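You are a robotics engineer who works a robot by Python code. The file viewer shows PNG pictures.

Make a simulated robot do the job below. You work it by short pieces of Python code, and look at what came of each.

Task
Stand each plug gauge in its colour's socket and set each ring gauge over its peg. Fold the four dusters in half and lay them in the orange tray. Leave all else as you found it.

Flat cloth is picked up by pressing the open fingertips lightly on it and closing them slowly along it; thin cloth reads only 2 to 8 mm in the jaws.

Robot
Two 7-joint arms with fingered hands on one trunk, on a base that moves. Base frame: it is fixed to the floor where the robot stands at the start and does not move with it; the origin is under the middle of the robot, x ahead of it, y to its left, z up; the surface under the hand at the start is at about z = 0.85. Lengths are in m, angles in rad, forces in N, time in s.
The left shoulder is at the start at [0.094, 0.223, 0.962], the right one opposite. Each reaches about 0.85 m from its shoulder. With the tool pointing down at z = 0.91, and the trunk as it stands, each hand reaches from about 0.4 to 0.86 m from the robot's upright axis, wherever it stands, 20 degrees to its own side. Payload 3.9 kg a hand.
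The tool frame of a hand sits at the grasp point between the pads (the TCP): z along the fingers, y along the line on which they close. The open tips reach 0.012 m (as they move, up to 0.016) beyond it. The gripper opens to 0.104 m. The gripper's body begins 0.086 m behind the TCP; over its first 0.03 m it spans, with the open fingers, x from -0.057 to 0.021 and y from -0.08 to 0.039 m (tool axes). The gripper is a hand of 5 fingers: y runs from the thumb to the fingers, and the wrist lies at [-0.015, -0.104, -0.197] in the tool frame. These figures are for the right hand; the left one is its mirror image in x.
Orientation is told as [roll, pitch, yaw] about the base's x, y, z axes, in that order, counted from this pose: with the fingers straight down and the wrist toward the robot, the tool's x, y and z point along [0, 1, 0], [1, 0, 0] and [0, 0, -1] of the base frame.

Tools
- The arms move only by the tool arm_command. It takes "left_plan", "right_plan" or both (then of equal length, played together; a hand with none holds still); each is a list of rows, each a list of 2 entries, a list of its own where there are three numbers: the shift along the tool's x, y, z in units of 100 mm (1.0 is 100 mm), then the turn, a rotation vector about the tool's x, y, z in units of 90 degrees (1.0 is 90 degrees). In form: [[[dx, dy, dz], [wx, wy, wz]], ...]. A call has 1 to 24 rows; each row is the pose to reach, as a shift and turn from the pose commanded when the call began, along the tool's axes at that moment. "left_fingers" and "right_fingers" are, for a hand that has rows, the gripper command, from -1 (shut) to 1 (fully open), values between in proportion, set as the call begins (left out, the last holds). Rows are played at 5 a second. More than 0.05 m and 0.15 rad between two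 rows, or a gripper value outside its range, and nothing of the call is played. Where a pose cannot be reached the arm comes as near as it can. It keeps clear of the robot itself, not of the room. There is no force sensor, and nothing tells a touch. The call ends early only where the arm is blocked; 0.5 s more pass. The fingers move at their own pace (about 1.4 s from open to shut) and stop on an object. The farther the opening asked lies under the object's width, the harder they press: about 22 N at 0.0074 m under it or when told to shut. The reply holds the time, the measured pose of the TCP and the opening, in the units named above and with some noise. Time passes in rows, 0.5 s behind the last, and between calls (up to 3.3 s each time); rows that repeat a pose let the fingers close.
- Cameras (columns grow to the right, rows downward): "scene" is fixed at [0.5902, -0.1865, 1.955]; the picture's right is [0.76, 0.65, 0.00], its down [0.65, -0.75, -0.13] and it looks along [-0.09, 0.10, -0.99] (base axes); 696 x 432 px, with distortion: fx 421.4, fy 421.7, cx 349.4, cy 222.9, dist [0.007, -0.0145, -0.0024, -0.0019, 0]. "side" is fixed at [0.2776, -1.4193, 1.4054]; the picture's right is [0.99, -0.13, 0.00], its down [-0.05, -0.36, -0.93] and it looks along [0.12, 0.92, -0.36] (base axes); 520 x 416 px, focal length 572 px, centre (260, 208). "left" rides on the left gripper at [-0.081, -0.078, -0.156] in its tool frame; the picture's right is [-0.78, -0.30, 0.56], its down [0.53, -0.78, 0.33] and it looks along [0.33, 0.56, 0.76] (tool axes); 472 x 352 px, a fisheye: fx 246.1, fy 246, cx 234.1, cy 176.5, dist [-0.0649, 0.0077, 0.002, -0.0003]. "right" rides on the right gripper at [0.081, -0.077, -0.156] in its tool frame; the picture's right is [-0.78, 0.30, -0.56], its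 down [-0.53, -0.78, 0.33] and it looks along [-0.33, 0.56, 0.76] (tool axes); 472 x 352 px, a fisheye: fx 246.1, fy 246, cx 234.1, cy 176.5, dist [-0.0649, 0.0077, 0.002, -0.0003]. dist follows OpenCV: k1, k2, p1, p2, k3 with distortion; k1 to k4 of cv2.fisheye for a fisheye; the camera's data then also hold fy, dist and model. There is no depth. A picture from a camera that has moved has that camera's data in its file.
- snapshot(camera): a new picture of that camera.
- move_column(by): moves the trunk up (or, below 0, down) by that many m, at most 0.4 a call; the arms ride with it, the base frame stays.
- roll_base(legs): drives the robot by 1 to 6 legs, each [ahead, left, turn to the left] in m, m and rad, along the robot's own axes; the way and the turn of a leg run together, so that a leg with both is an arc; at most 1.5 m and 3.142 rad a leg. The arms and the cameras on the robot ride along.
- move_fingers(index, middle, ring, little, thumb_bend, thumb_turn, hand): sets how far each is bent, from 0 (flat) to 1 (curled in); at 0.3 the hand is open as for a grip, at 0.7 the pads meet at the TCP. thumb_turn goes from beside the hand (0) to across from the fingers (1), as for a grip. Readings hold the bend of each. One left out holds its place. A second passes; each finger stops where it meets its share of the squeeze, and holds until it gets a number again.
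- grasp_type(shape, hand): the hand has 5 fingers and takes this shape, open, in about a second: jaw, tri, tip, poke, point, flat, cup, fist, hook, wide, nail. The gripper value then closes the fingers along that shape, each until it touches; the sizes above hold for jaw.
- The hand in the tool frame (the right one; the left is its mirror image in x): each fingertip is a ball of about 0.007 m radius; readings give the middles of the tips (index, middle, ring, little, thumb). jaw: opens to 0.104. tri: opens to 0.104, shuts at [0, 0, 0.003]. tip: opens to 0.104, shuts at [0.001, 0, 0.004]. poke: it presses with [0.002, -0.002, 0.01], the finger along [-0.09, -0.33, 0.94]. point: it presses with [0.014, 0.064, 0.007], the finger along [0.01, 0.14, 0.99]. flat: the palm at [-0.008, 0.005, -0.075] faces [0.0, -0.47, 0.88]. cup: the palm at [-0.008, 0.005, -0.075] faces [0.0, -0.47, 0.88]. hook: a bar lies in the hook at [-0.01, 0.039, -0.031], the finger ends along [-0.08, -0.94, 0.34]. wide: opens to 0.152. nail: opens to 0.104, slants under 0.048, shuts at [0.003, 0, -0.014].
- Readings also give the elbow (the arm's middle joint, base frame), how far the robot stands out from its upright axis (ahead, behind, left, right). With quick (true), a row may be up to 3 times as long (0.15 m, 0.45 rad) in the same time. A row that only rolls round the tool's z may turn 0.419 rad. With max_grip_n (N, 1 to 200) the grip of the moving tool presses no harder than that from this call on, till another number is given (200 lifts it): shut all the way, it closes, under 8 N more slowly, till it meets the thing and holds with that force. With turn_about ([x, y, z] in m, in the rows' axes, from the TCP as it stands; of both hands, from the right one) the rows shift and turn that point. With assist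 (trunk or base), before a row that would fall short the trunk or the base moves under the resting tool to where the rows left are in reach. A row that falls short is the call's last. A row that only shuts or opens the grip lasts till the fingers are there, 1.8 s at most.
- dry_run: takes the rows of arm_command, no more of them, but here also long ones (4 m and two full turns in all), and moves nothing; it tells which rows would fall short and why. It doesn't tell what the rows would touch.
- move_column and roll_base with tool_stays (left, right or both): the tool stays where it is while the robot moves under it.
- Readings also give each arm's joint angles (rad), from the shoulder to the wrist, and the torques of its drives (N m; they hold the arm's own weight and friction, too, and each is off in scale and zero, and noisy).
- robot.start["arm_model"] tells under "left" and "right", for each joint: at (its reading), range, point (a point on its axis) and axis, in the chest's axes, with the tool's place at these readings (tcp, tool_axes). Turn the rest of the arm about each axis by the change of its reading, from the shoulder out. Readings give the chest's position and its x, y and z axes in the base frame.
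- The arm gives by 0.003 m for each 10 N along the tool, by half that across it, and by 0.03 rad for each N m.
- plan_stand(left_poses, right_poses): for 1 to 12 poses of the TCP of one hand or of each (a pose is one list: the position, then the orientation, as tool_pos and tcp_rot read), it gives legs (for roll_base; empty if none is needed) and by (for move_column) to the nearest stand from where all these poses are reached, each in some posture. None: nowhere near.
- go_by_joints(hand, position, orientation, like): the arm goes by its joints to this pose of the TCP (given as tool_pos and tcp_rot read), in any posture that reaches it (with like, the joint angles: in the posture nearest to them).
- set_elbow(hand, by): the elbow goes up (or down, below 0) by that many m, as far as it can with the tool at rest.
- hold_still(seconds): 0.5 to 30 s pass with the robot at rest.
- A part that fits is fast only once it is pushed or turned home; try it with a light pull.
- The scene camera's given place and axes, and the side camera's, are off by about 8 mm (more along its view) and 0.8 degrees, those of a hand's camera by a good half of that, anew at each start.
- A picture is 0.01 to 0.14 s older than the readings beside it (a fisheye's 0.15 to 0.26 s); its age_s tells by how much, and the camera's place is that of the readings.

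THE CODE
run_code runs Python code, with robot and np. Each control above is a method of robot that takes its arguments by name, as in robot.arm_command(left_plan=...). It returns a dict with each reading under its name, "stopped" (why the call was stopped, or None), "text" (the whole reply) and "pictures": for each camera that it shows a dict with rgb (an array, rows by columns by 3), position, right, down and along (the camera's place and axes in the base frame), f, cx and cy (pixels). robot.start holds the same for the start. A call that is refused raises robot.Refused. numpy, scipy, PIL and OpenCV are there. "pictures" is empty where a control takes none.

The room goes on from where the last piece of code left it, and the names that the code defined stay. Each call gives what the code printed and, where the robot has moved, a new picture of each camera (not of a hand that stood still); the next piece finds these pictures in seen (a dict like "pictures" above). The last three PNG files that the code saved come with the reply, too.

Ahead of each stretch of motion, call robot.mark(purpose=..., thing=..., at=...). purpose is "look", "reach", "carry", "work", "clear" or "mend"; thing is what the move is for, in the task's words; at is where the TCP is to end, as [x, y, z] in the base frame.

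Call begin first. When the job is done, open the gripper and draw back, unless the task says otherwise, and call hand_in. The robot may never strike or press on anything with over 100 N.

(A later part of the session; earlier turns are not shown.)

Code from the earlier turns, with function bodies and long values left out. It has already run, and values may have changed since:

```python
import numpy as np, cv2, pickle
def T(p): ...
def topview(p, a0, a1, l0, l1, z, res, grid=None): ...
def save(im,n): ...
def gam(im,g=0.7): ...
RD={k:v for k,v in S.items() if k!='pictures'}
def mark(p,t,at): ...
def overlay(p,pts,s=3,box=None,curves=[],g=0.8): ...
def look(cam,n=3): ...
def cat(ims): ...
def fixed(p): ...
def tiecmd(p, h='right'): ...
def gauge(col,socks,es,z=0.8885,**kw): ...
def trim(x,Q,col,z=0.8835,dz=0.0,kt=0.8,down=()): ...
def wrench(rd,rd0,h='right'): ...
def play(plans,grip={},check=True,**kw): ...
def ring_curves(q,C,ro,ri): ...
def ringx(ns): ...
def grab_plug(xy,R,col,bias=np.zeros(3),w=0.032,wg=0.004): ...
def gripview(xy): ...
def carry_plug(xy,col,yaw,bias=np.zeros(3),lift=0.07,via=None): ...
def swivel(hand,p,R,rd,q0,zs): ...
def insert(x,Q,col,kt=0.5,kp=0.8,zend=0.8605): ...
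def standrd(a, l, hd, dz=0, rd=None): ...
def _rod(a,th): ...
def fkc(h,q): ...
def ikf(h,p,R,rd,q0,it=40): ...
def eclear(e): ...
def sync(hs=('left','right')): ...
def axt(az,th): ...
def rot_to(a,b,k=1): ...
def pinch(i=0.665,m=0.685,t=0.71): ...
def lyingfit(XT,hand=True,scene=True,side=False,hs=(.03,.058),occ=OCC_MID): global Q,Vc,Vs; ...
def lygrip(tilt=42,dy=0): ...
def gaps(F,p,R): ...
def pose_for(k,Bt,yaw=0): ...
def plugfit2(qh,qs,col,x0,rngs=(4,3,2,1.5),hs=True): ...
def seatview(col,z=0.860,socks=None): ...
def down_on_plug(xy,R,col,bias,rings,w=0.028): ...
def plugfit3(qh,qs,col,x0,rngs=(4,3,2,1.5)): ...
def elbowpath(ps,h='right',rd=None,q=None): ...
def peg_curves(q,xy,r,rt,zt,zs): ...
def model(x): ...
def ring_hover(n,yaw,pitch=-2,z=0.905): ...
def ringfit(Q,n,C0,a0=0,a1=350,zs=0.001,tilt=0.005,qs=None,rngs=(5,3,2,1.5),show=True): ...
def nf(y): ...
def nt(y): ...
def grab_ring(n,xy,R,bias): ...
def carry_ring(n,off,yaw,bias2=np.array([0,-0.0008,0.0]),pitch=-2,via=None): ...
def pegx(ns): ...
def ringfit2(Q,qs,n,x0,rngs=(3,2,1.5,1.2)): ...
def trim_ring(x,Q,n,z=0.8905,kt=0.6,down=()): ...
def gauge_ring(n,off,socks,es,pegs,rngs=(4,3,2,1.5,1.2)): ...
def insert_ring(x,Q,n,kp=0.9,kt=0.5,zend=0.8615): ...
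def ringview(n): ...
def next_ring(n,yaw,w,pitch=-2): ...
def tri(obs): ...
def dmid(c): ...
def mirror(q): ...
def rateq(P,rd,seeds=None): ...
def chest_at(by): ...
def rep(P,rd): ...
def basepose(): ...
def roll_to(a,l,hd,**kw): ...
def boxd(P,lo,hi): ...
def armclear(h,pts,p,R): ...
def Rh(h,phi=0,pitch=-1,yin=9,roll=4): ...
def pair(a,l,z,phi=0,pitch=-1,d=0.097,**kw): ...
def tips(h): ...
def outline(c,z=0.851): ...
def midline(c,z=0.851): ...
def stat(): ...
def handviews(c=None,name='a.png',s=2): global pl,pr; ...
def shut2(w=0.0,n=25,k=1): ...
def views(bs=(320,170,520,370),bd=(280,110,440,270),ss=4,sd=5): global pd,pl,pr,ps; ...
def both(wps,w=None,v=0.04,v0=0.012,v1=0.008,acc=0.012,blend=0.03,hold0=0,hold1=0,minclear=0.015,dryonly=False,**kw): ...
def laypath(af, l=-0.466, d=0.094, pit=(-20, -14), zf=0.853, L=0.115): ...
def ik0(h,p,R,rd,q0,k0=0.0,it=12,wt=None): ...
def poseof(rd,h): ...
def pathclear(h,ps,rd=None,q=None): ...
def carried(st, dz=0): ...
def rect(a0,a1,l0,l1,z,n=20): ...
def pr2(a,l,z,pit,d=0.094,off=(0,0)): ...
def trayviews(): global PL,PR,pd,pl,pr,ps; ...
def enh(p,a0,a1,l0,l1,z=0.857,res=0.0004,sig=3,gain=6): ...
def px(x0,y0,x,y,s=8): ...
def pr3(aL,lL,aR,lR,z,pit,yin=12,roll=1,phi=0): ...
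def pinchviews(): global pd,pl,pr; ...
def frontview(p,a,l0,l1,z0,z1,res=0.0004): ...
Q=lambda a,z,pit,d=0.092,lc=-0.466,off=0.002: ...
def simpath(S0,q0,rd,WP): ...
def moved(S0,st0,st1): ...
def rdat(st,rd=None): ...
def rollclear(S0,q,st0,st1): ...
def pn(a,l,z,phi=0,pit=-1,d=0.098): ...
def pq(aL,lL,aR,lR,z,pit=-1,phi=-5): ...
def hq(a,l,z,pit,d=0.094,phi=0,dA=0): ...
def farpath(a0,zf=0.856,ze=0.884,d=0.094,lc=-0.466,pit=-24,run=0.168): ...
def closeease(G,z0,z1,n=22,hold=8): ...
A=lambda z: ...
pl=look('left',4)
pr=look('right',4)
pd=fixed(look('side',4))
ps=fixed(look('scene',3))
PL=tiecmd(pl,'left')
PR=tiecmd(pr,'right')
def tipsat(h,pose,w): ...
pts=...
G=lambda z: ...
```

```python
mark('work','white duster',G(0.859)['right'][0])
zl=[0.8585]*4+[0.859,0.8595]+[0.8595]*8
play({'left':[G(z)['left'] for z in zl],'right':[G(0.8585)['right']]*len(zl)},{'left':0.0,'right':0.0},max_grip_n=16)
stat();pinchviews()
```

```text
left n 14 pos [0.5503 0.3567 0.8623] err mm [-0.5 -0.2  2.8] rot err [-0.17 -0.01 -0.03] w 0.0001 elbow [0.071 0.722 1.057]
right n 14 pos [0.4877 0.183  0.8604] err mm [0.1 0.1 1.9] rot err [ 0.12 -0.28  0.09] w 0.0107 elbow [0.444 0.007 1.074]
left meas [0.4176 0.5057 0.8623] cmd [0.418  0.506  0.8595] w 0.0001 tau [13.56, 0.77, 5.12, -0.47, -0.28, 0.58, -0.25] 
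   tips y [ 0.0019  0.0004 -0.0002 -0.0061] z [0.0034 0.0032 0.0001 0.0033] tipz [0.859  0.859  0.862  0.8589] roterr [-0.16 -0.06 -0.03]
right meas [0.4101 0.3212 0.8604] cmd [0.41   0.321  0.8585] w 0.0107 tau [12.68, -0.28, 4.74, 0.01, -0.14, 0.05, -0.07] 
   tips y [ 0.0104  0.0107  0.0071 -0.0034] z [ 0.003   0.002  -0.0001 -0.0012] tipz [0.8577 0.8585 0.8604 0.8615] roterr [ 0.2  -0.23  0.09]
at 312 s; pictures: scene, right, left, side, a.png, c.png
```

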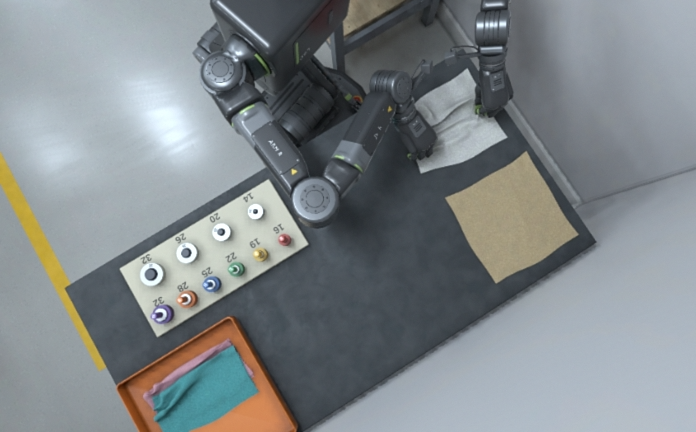

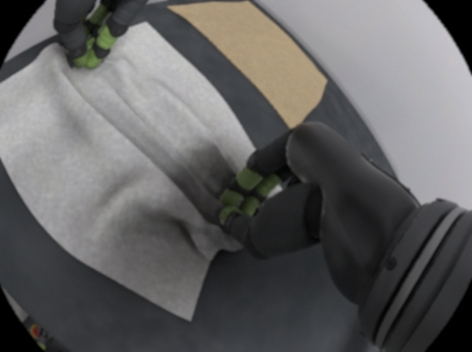

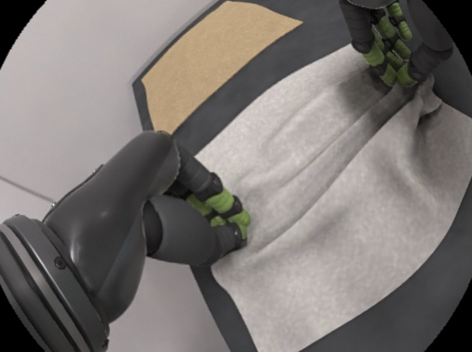

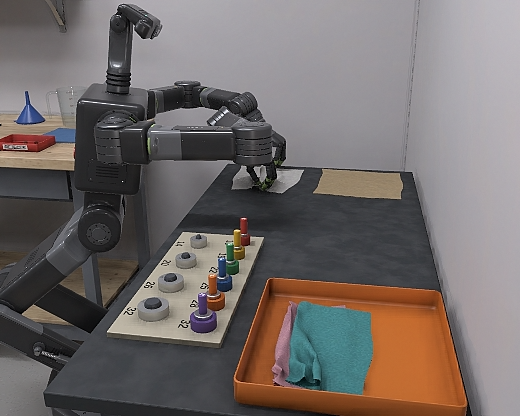

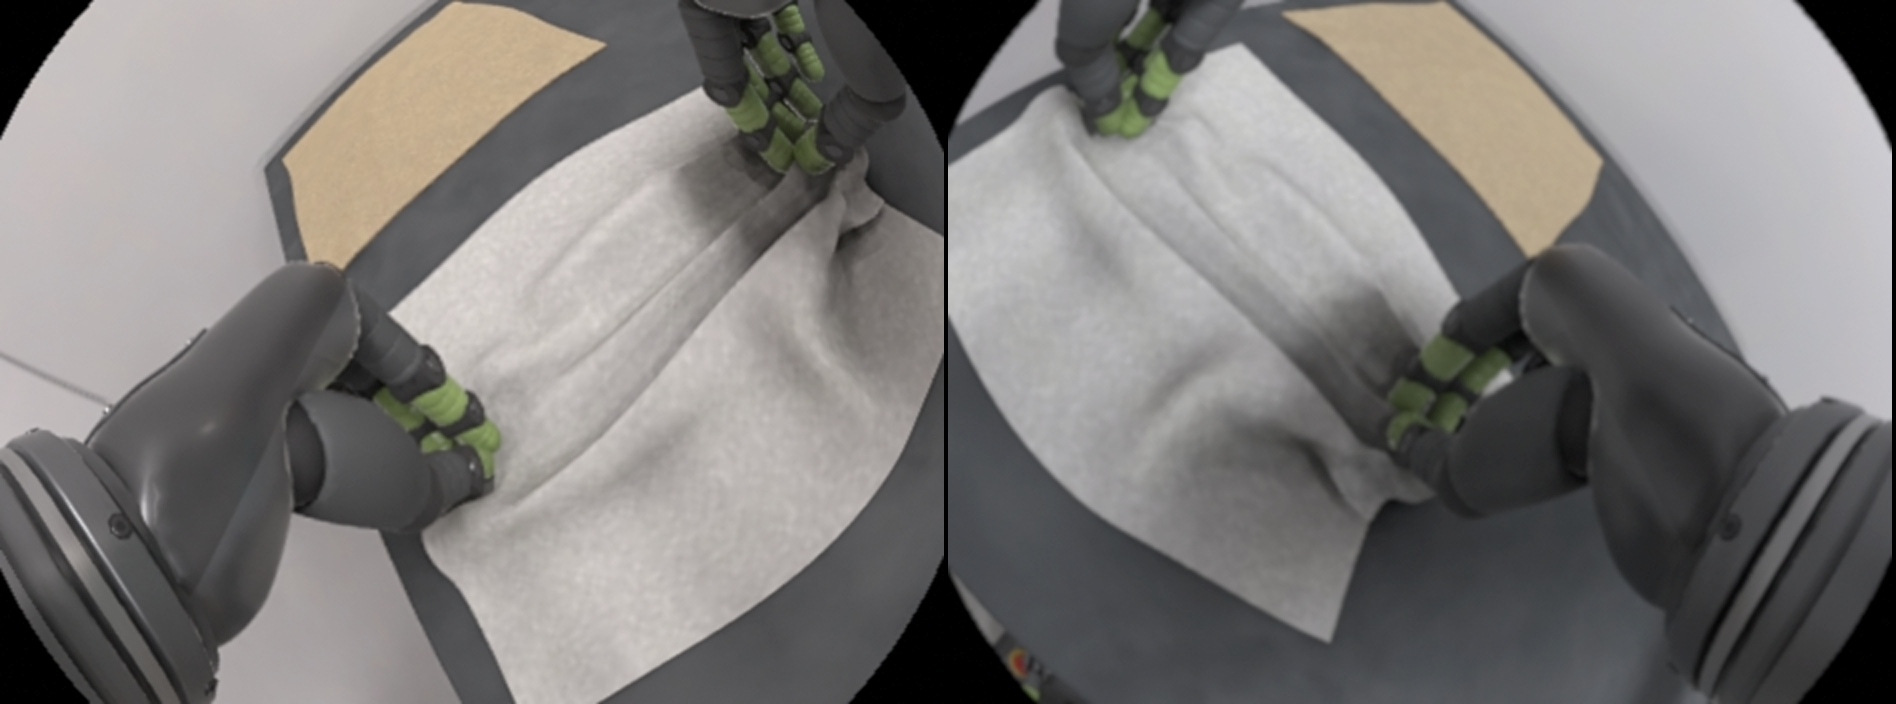

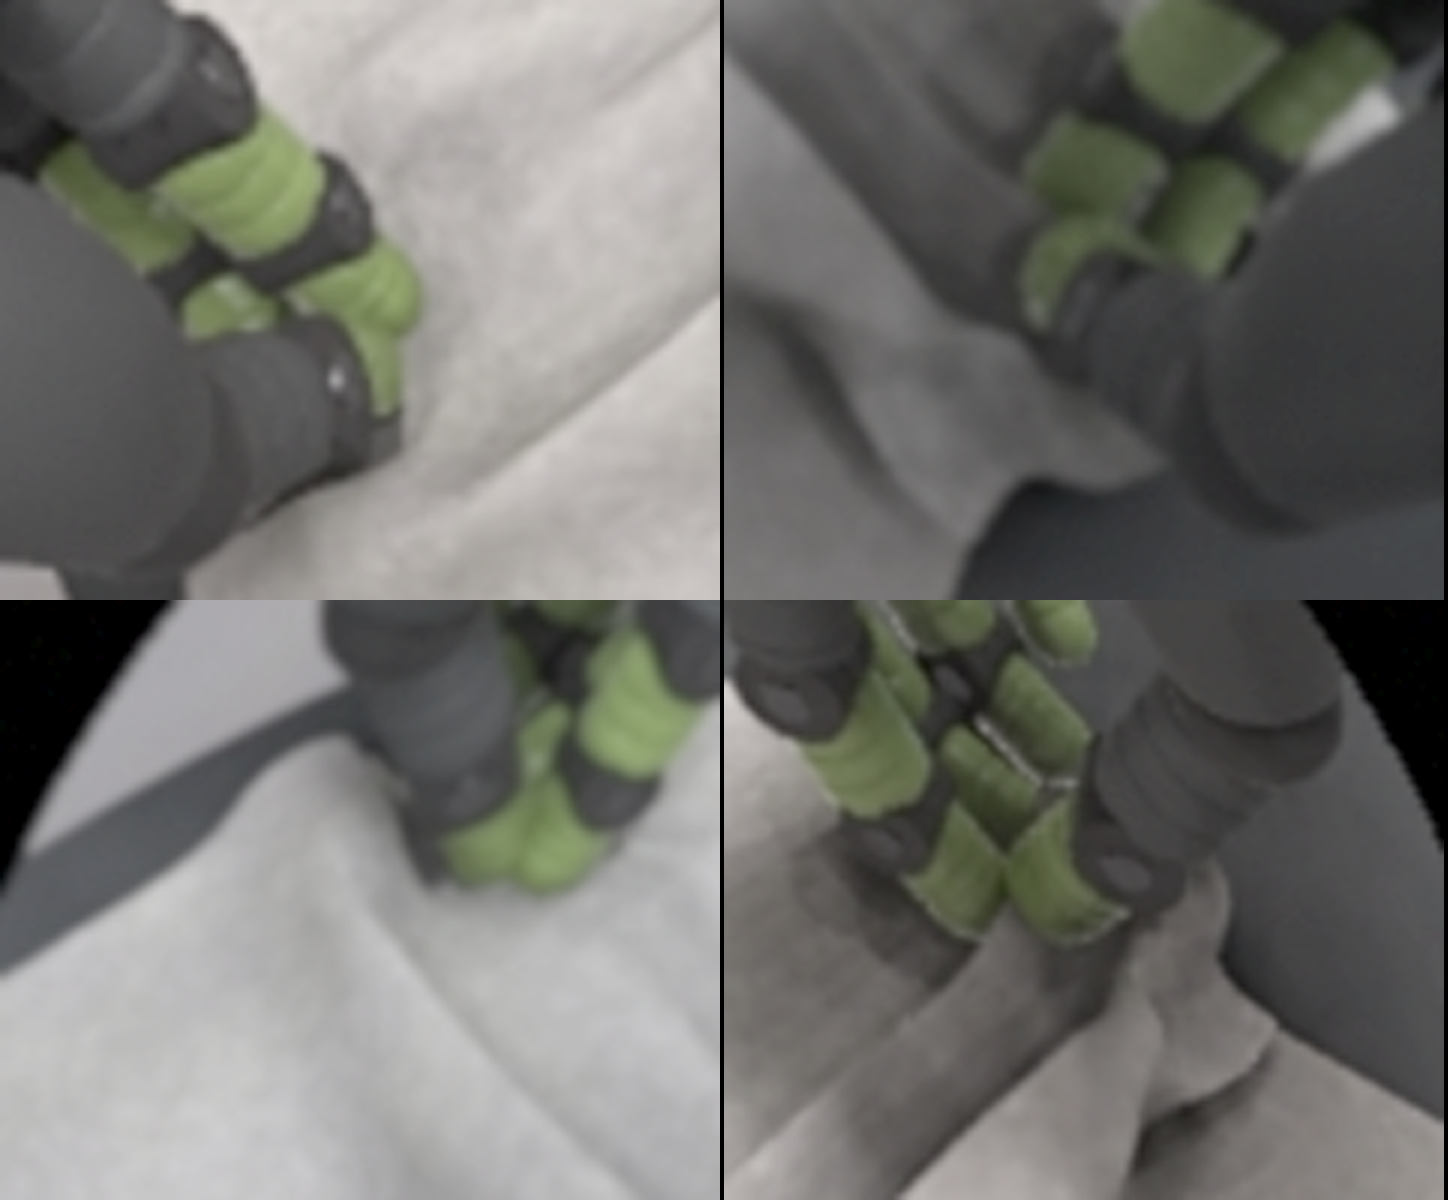

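```python
pl=look('left',5);pr=look('right',5);pd=fixed(look('side',5));ps=fixed(look('scene',4))
PL=tiecmd(pl,'left');PR=tiecmd(pr,'right')
save(cat([topview(p,0.27,0.57,0.26,0.58,0.855,0.0005,0.05) for p in(PL,PR,ps)]),'b.png')
save(cat([overlay(pl,[],8,(340,30,460,130),g=0.55),overlay(pr,[],8,(170,160,290,260),g=0.55)]),'a.png')
save(overlay(pd,[],12,(225,150,315,200),g=0.7),'c.png')
print({k:RD[k] for k in RD if 'bend' in k or 'finger' in k})
```

```text
{'left_bend': [0.71, 0.72, 0.72, 0.72, 0.7, 1.0], 'left_fingertips': [[-0.0063, 0.0019, 0.0034], [0.0107, 0.0004, 0.0032], [0.028, -0.0002, 0.0001], [0.0423, 0.0021, -0.0123], [0.0009, -0.0061, 0.0033]], 'right_bend': [0.7, 0.69, 0.7, 0.7, 0.68, 1.0], 'right_fingertips': [[0.0063, 0.0104, 0.003], [-0.011, 0.0107, 0.002], [-0.0278, 0.0071, -0.0001], [-0.0438, 0.0103, -0.0119], [0.0011, -0.0034, -0.0012]]}
at 312 s; pictures: b.png, a.png, c.png
```

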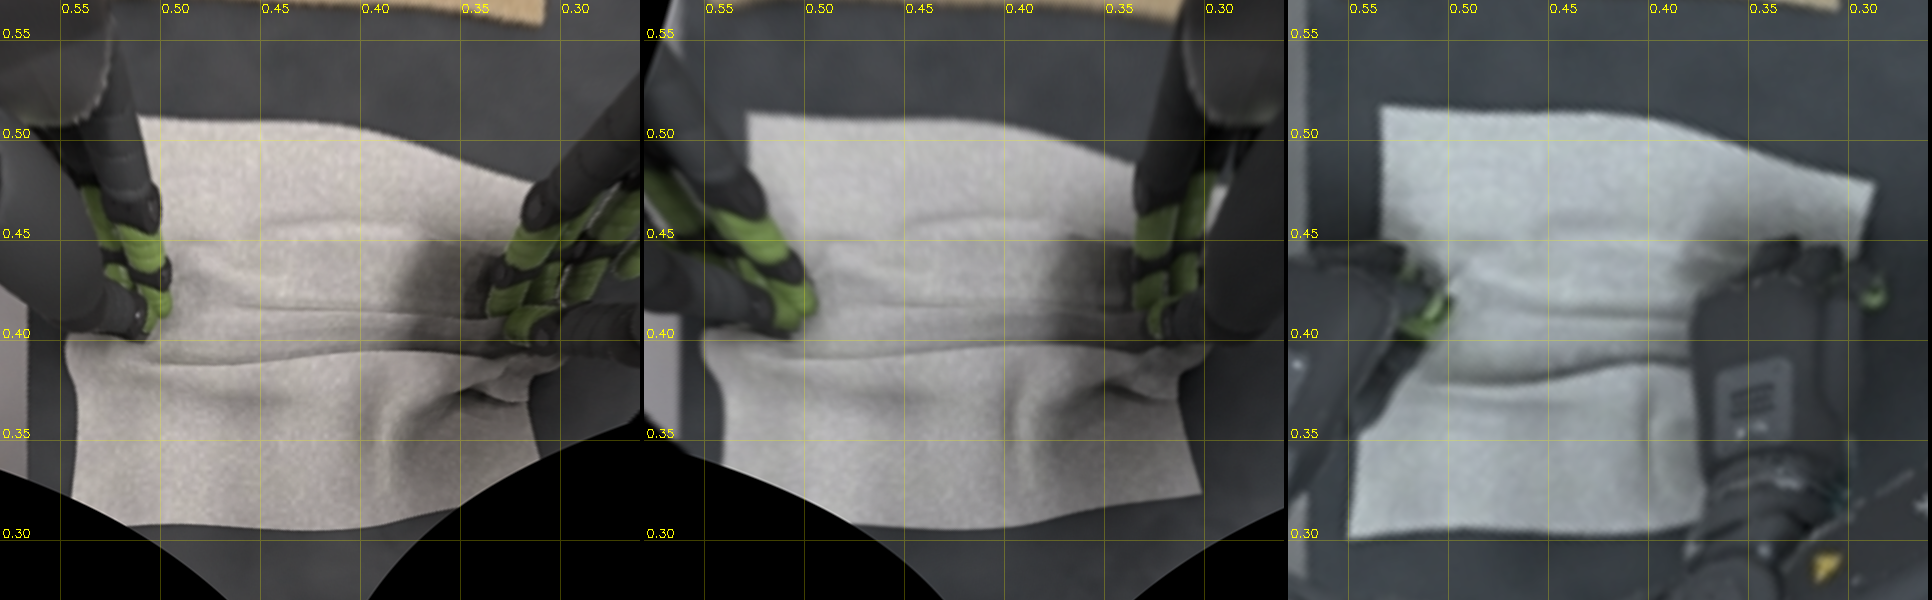

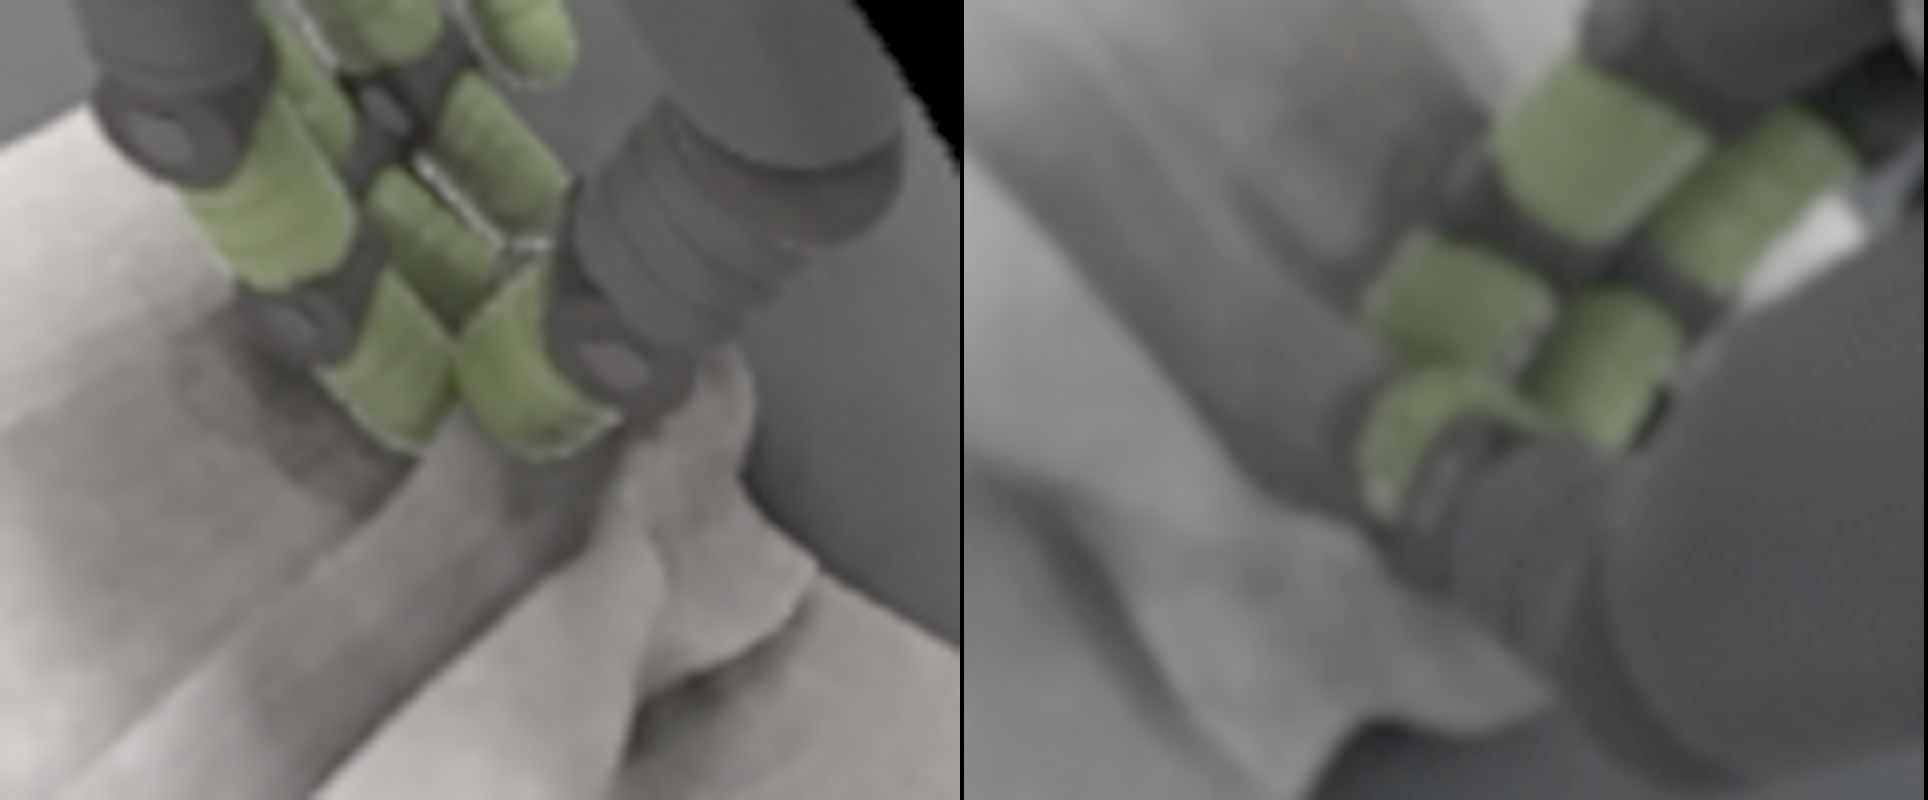

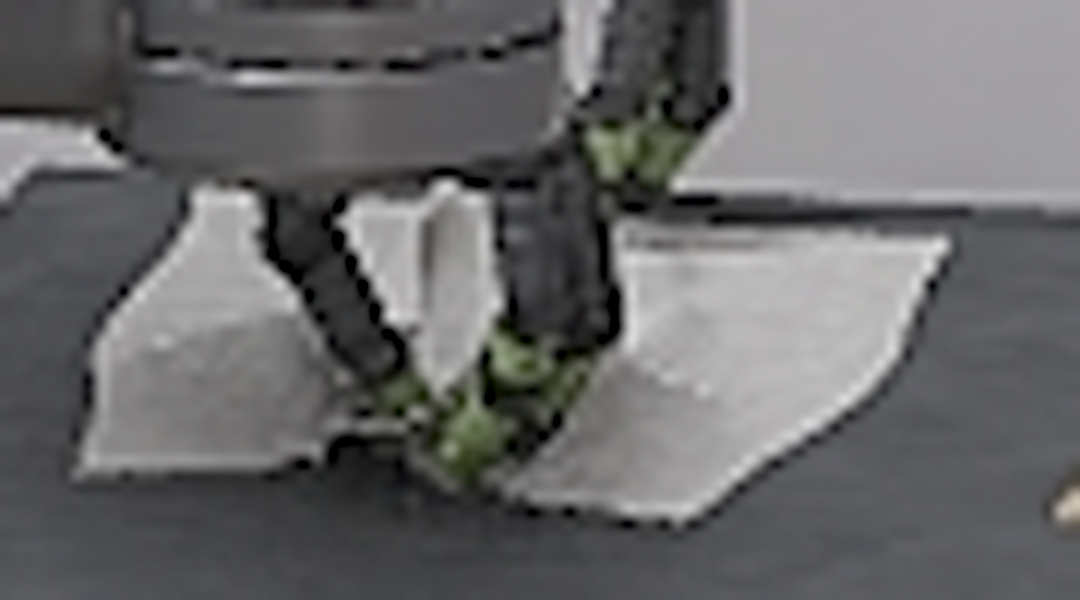

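```python
G2=lambda z,zr:{'left':pq(0.412,0.506,0.410,0.322,z,-0.9,1)['left'],'right':pq(0.412,0.506,0.410,0.322,zr,-0.9,1)['right']}
mark('mend','white duster',G2(0.895,0.888)['left'][0])
both([G2(0.895,0.888)],v=0.010,v0=0.005,v1=0.006)
stat();pinchviews()
PL=tiecmd(pl,'left');PR=tiecmd(pr,'right')
save(cat([topview(p,0.27,0.57,0.26,0.58,0.855,0.0005,0.05) for p in(PL,PR)]),'b.png')
```

```text
left clear 0.064 ('table', 10) ik err 0.0 margin 0.47
right clear 0.062 ('table', 10) ik err 0.0 margin 0.27
left n 5 pos [0.5452 0.3588 0.8945] err mm [ 0.1  0.1 -0.5] rot err [-0.14  0.17  0.14] w 0.0001 elbow [0.067 0.724 1.072]
right n 5 pos [0.4881 0.1831 0.8904] err mm [ 0.2 -0.7  2.4] rot err [0.15 0.07 0.15] w 0.0059 elbow [0.442 0.011 1.088]
left meas [0.4121 0.5061 0.8945] cmd [0.412 0.506 0.895] w 0.0001 tau [14.81, 0.8, 6.49, -0.56, -0.13, 0.8, -0.27] 
   tips y [ 0.0035  0.0004  0.0043 -0.0006] z [0.0037 0.0032 0.0004 0.0006] tipz [0.8909 0.8912 0.8939 0.8939] roterr [-0.18  0.12  0.14]
right meas [0.4105 0.3214 0.8904] cmd [0.41  0.322 0.888] w 0.0059 tau [15.2, 0.49, 6.1, -0.25, -0.83, -0.22, 0.05] 
   tips y [ 0.0104  0.0088  0.0061 -0.0022] z [ 0.003   0.0037  0.0003 -0.0003] tipz [0.8876 0.8867 0.89   0.8907] roterr [0.12 0.11 0.15]
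at 314 s; pictures: scene, right, left, side, a.png, c.png, b.png
```

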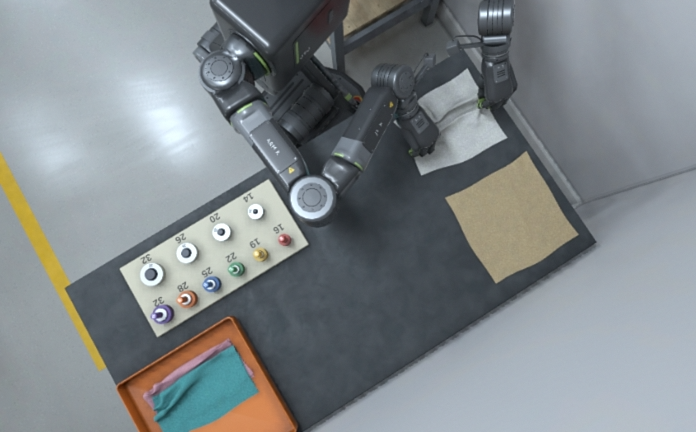

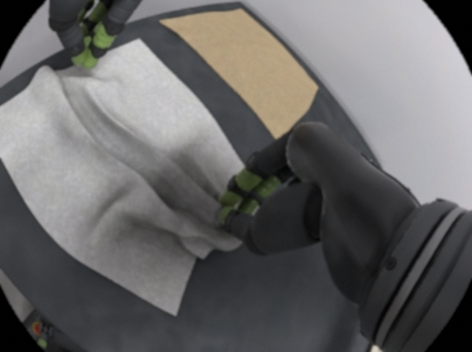

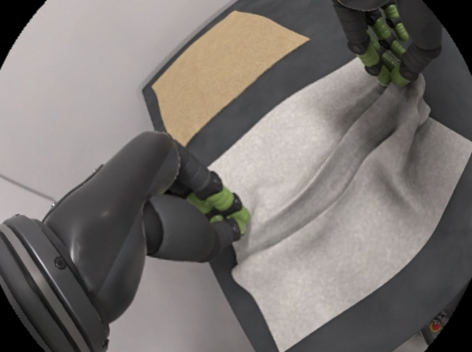

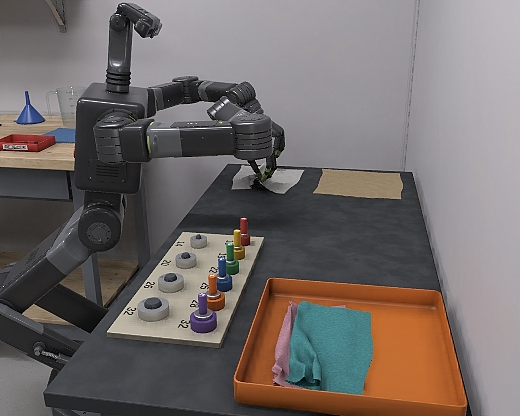

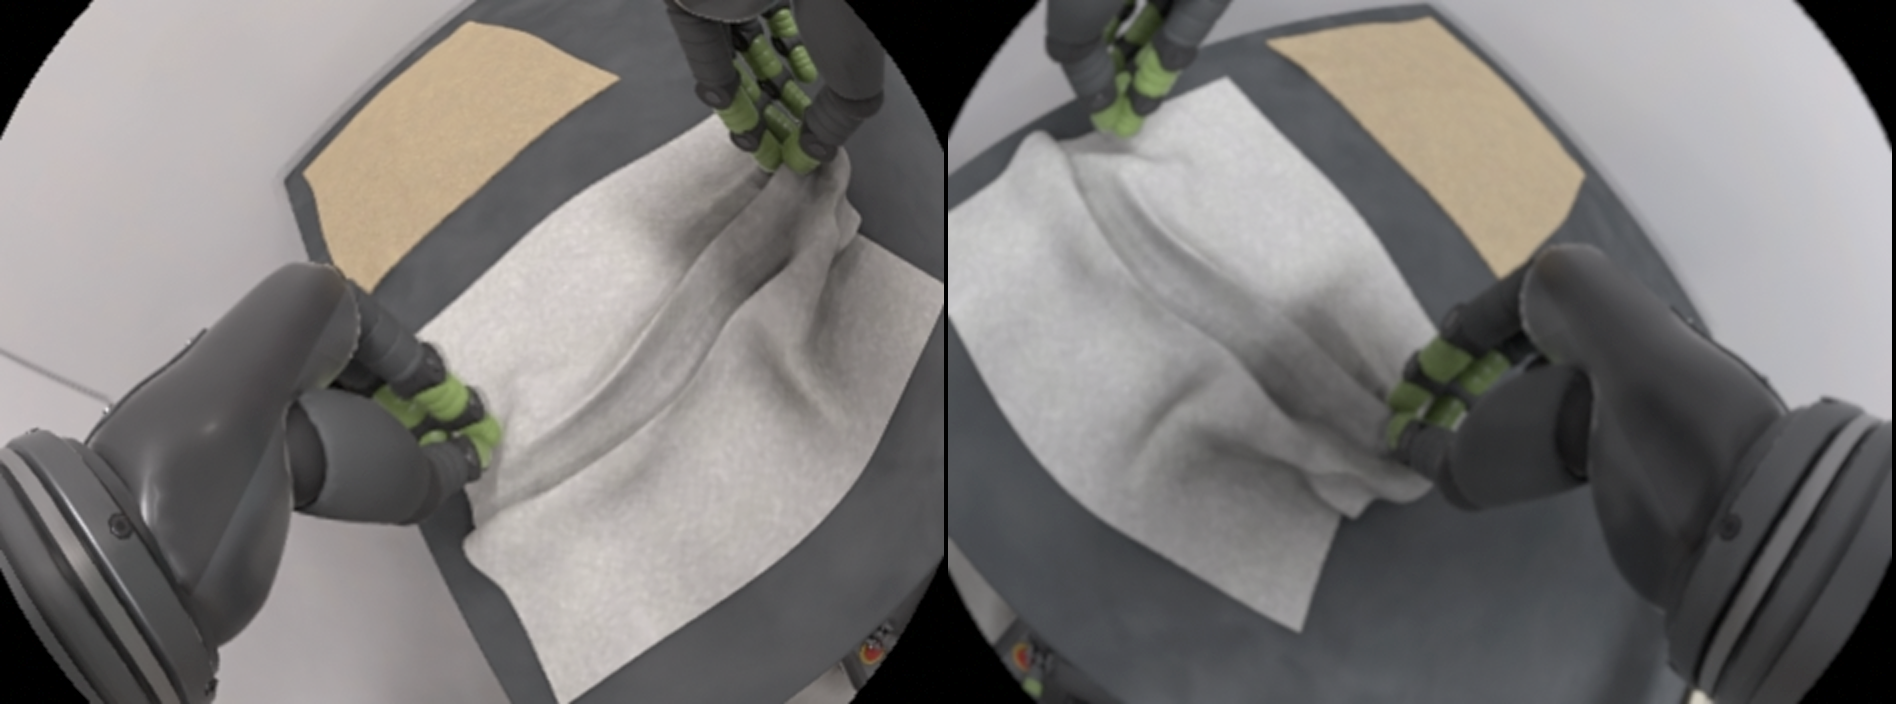

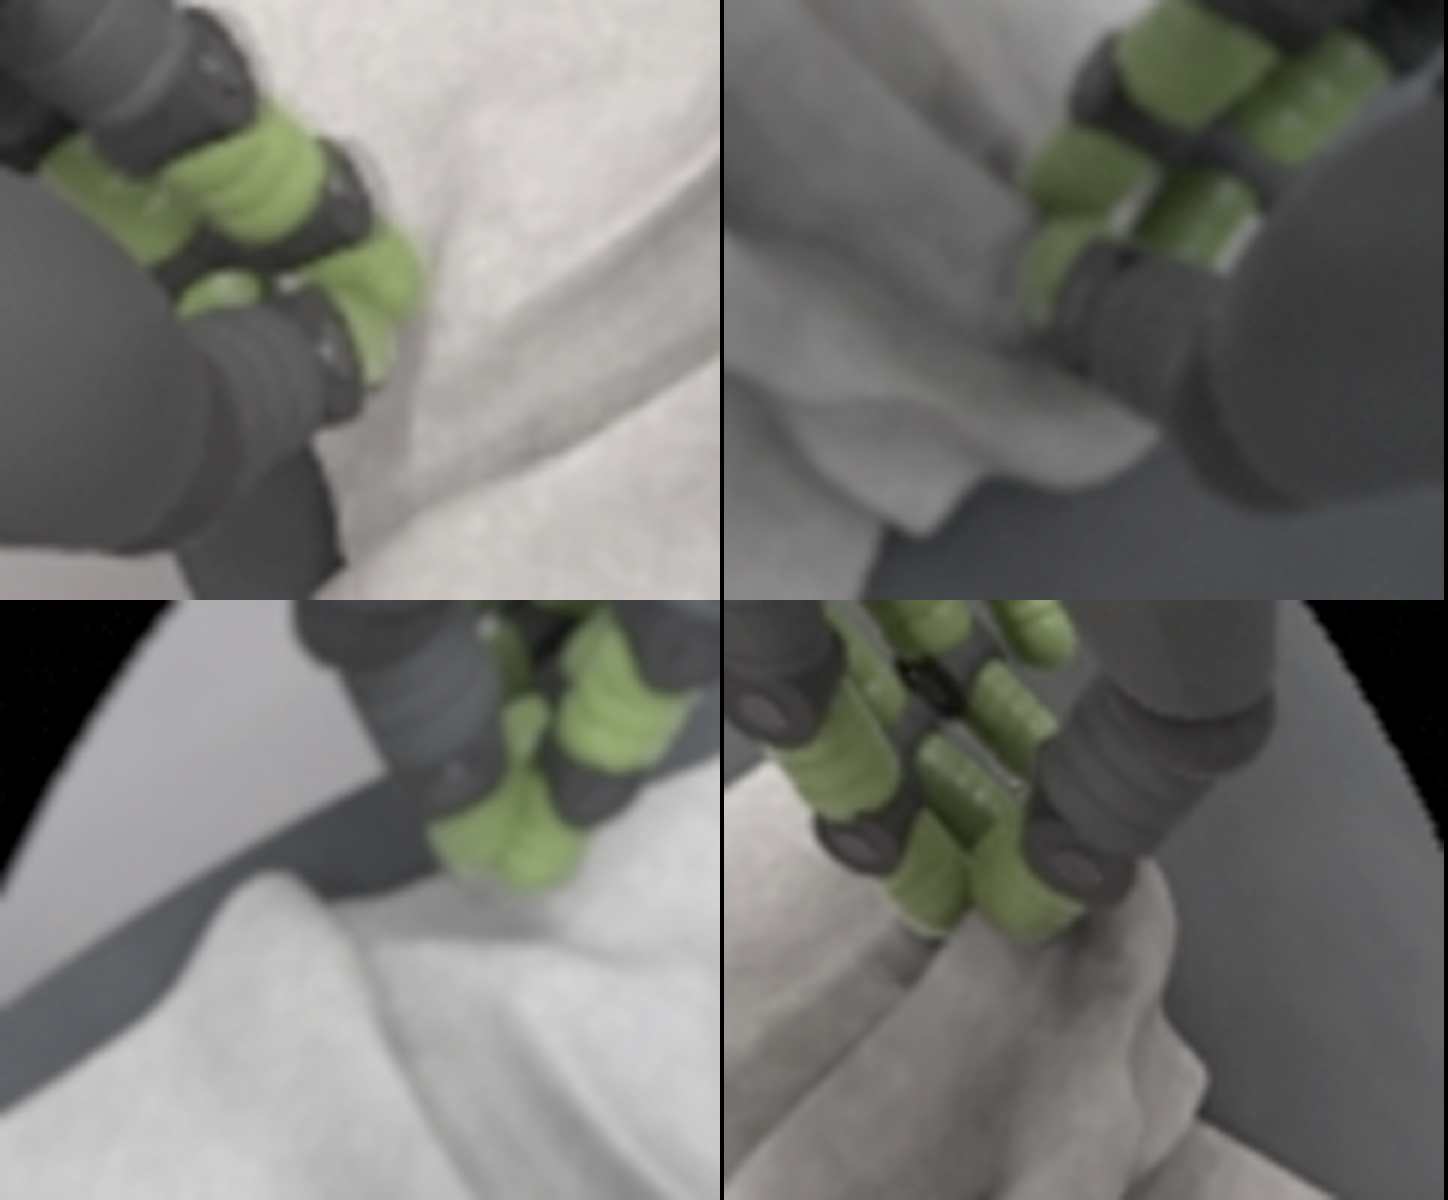

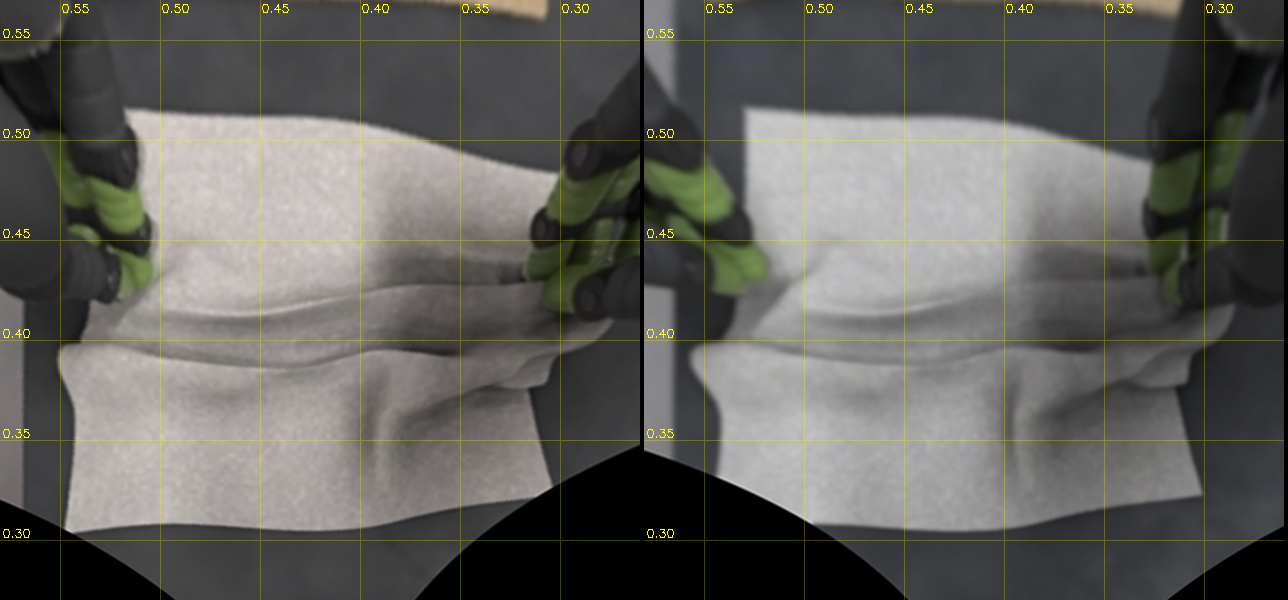

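```python
Gn=pq(0.413,0.500,0.410,0.320,0.897,-0.9,1);Gn['right']=pq(0.413,0.5,0.410,0.320,0.918,-0.9,1)['right']
mark('mend','white duster',Gn['right'][0])
both([Gn],w={'left':0.036},v=0.009,v0=0.005,v1=0.005,hold1=1)
stat();pinchviews()
PL=tiecmd(pl,'left');PR=tiecmd(pr,'right')
save(cat([topview(p,0.27,0.57,0.26,0.58,0.855,0.0005,0.05) for p in(PL,PR)]),'b.png')
```

```text
left clear 0.095 ('table', 10) ik err 0.0 margin 0.46
right clear 0.093 ('table', 10) ik err 0.0 margin 0.24
left n 5 pos [0.5462 0.3524 0.8978] err mm [ 2.  -0.3  0.8] rot err [-0.14  0.17  0.14] w 0.0357 elbow [0.071 0.725 1.075]
right n 5 pos [0.4886 0.1824 0.9195] err mm [1.4 0.5 1.5] rot err [0.15 0.07 0.15] w 0.0047 elbow [0.441 0.006 1.101]
left meas [0.415  0.5003 0.8978] cmd [0.413 0.5   0.897] w 0.0357 tau [15.18, 0.58, 6.66, -0.95, -0.18, 0.77, -0.26] 
   tips y [ 0.0249  0.025   0.0259 -0.0265] z [ 0.004   0.004  -0.0005  0.0029] tipz [0.8942 0.8941 0.8984 0.8945] roterr [-0.18  0.12  0.14]
right meas [0.4111 0.3209 0.9195] cmd [0.41  0.32  0.918] w 0.0047 tau [15.11, 0.02, 6.3, -1.42, -0.74, -0.2, 0.0] 
   tips y [ 0.0099  0.0088  0.0056 -0.0022] z [ 0.0046  0.0037 -0.0004  0.0012] tipz [0.9151 0.9158 0.9198 0.9183] roterr [0.12 0.11 0.15]
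at 316 s; pictures: scene, right, left, side, a.png, c.png, b.png
```

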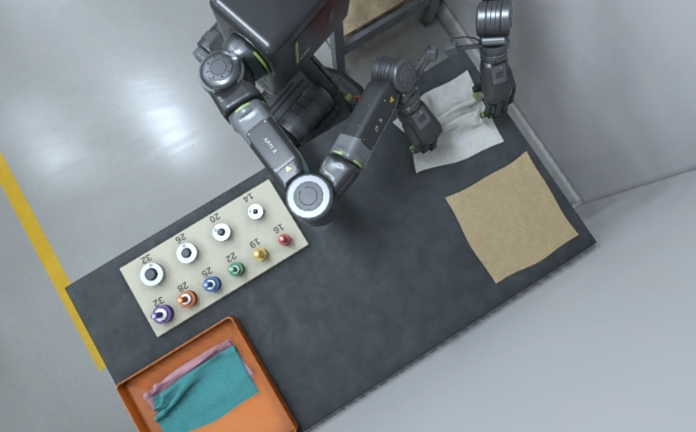

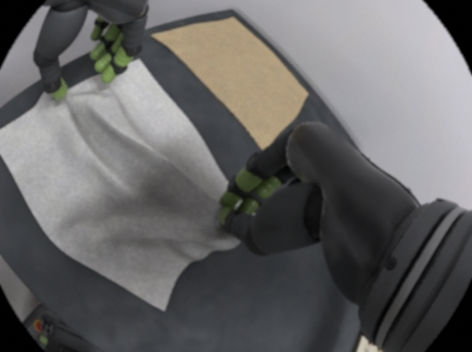

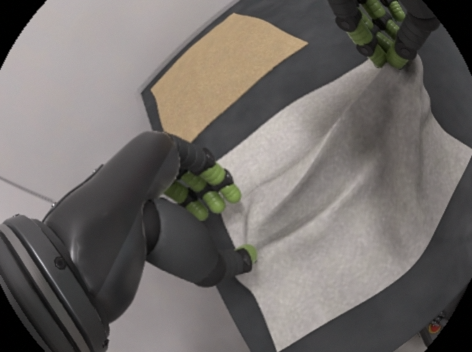

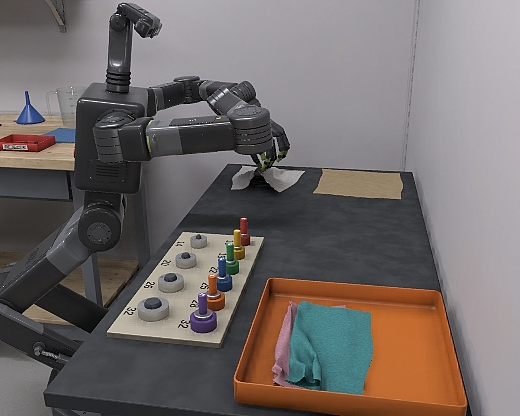

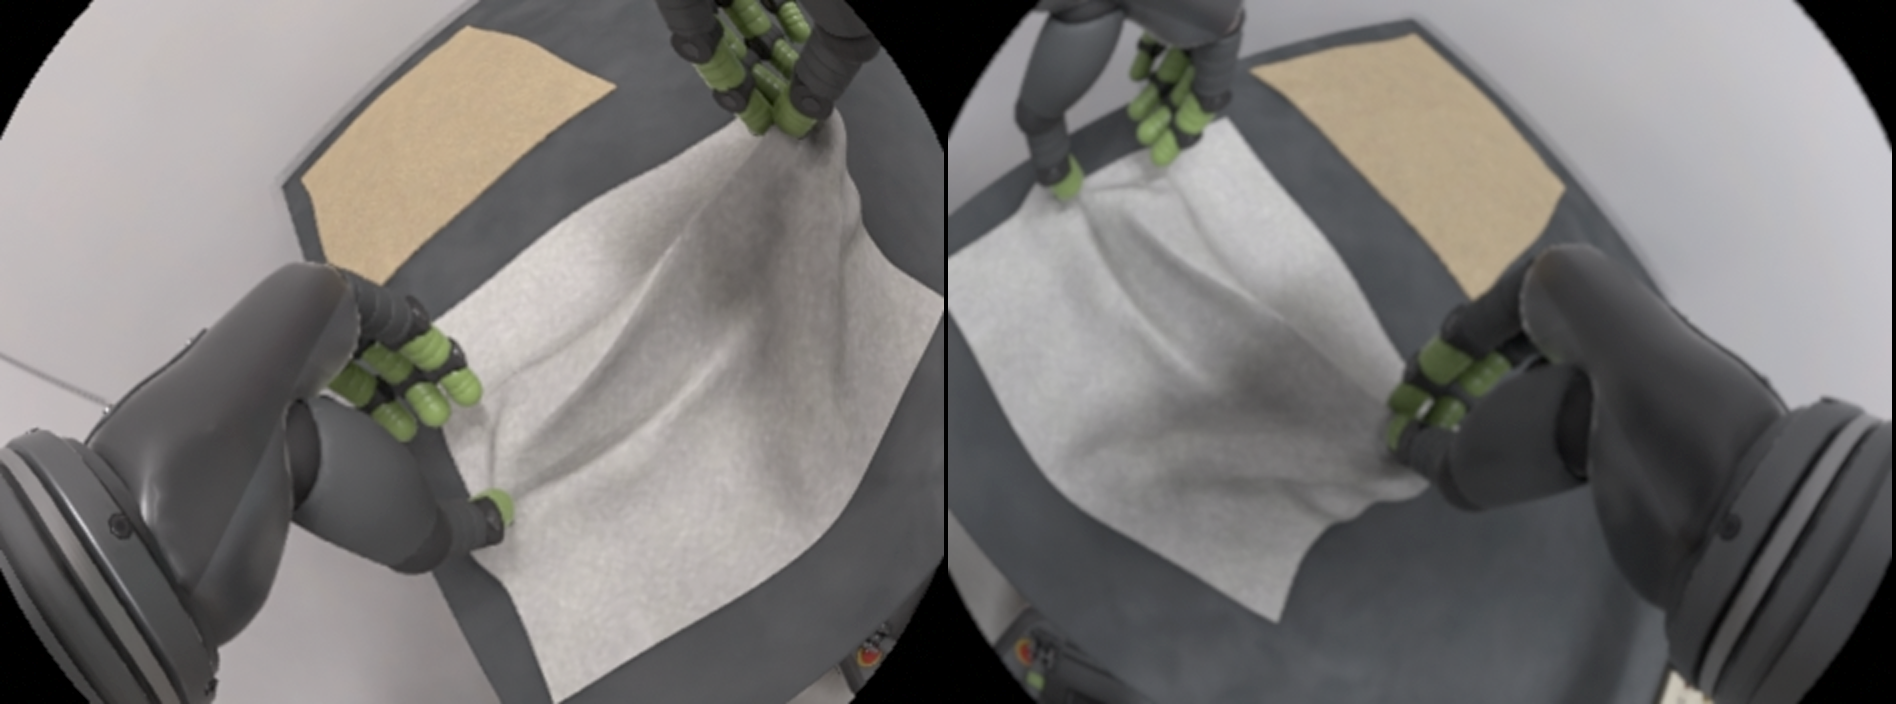

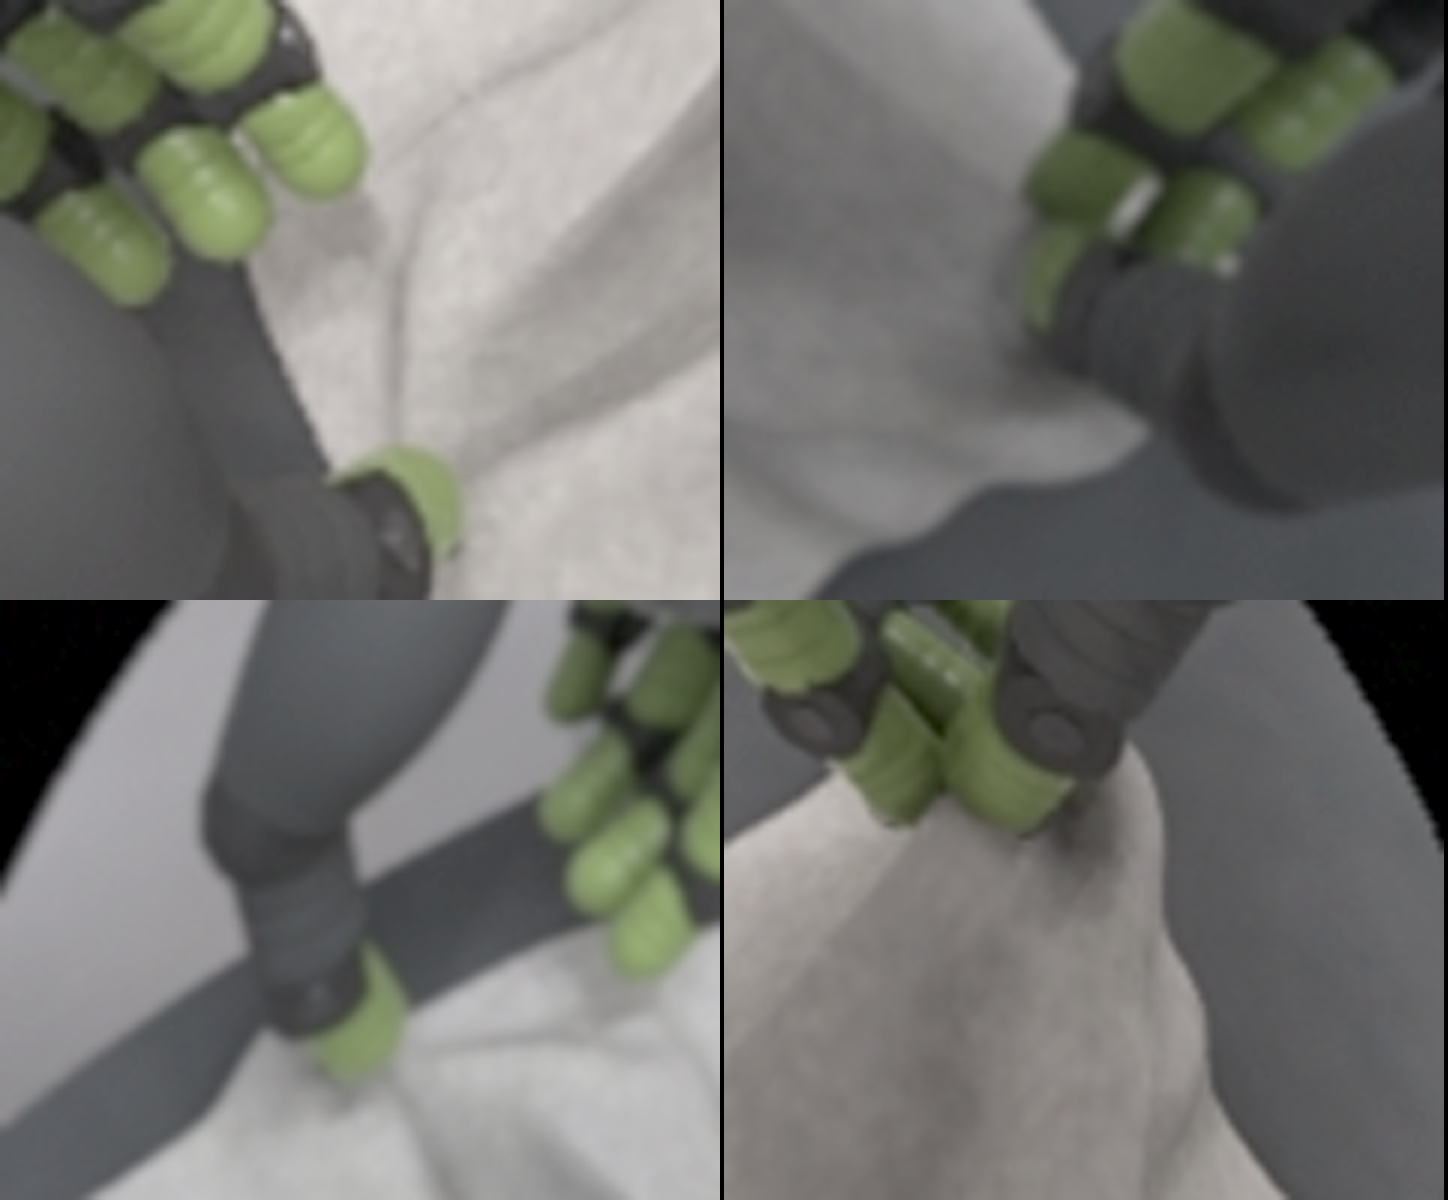

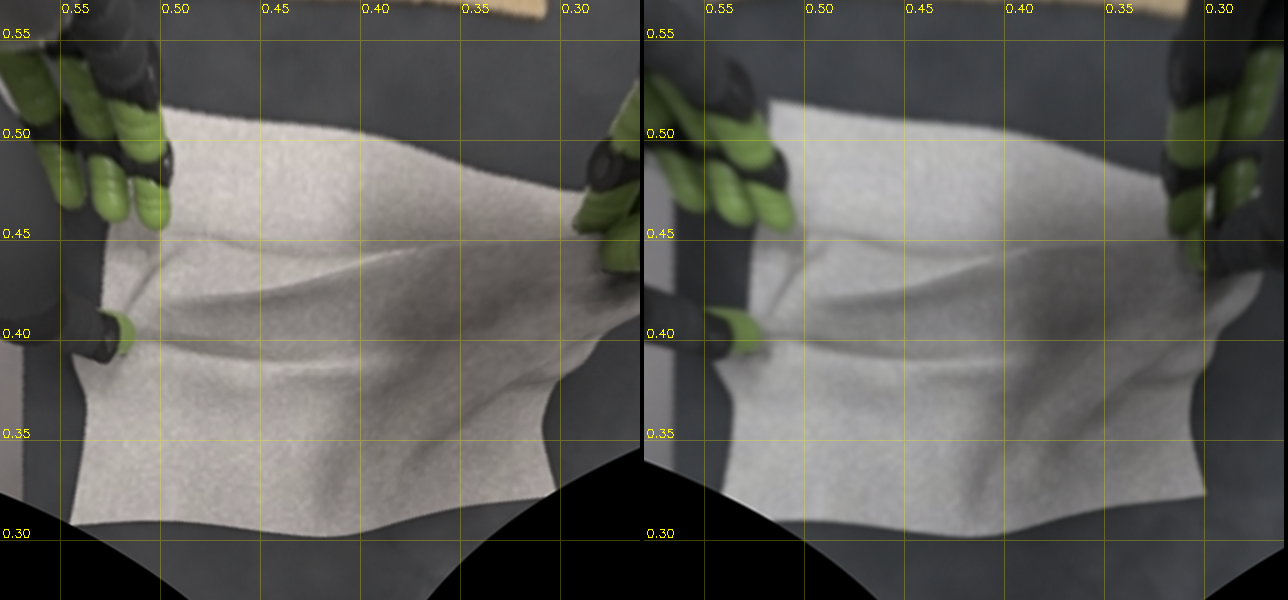

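```python
pl=look('left',8);pr=look('right',8);ps=fixed(look('scene',6));pd=fixed(look('side',6));PL=tiecmd(pl,'left');PR=tiecmd(pr,'right')
print(T(PL['position']).round(3),T(PR['position']).round(3))
ims=[]
for z in(0.853,0.865,0.877):
    ims.append(cat([gam(topview(p,0.35,0.47,0.42,0.56,z,0.0003,0.02),1.6) for p in(PL,PR,ps)]))
save(np.vstack(ims),'a.png')
save(overlay(pd,[],12,(225,150,315,200),g=1.0),'c.png')
```

```text
[0.319 0.437 1.053] [0.315 0.381 1.074]
at 316 s; pictures: a.png, c.png
```

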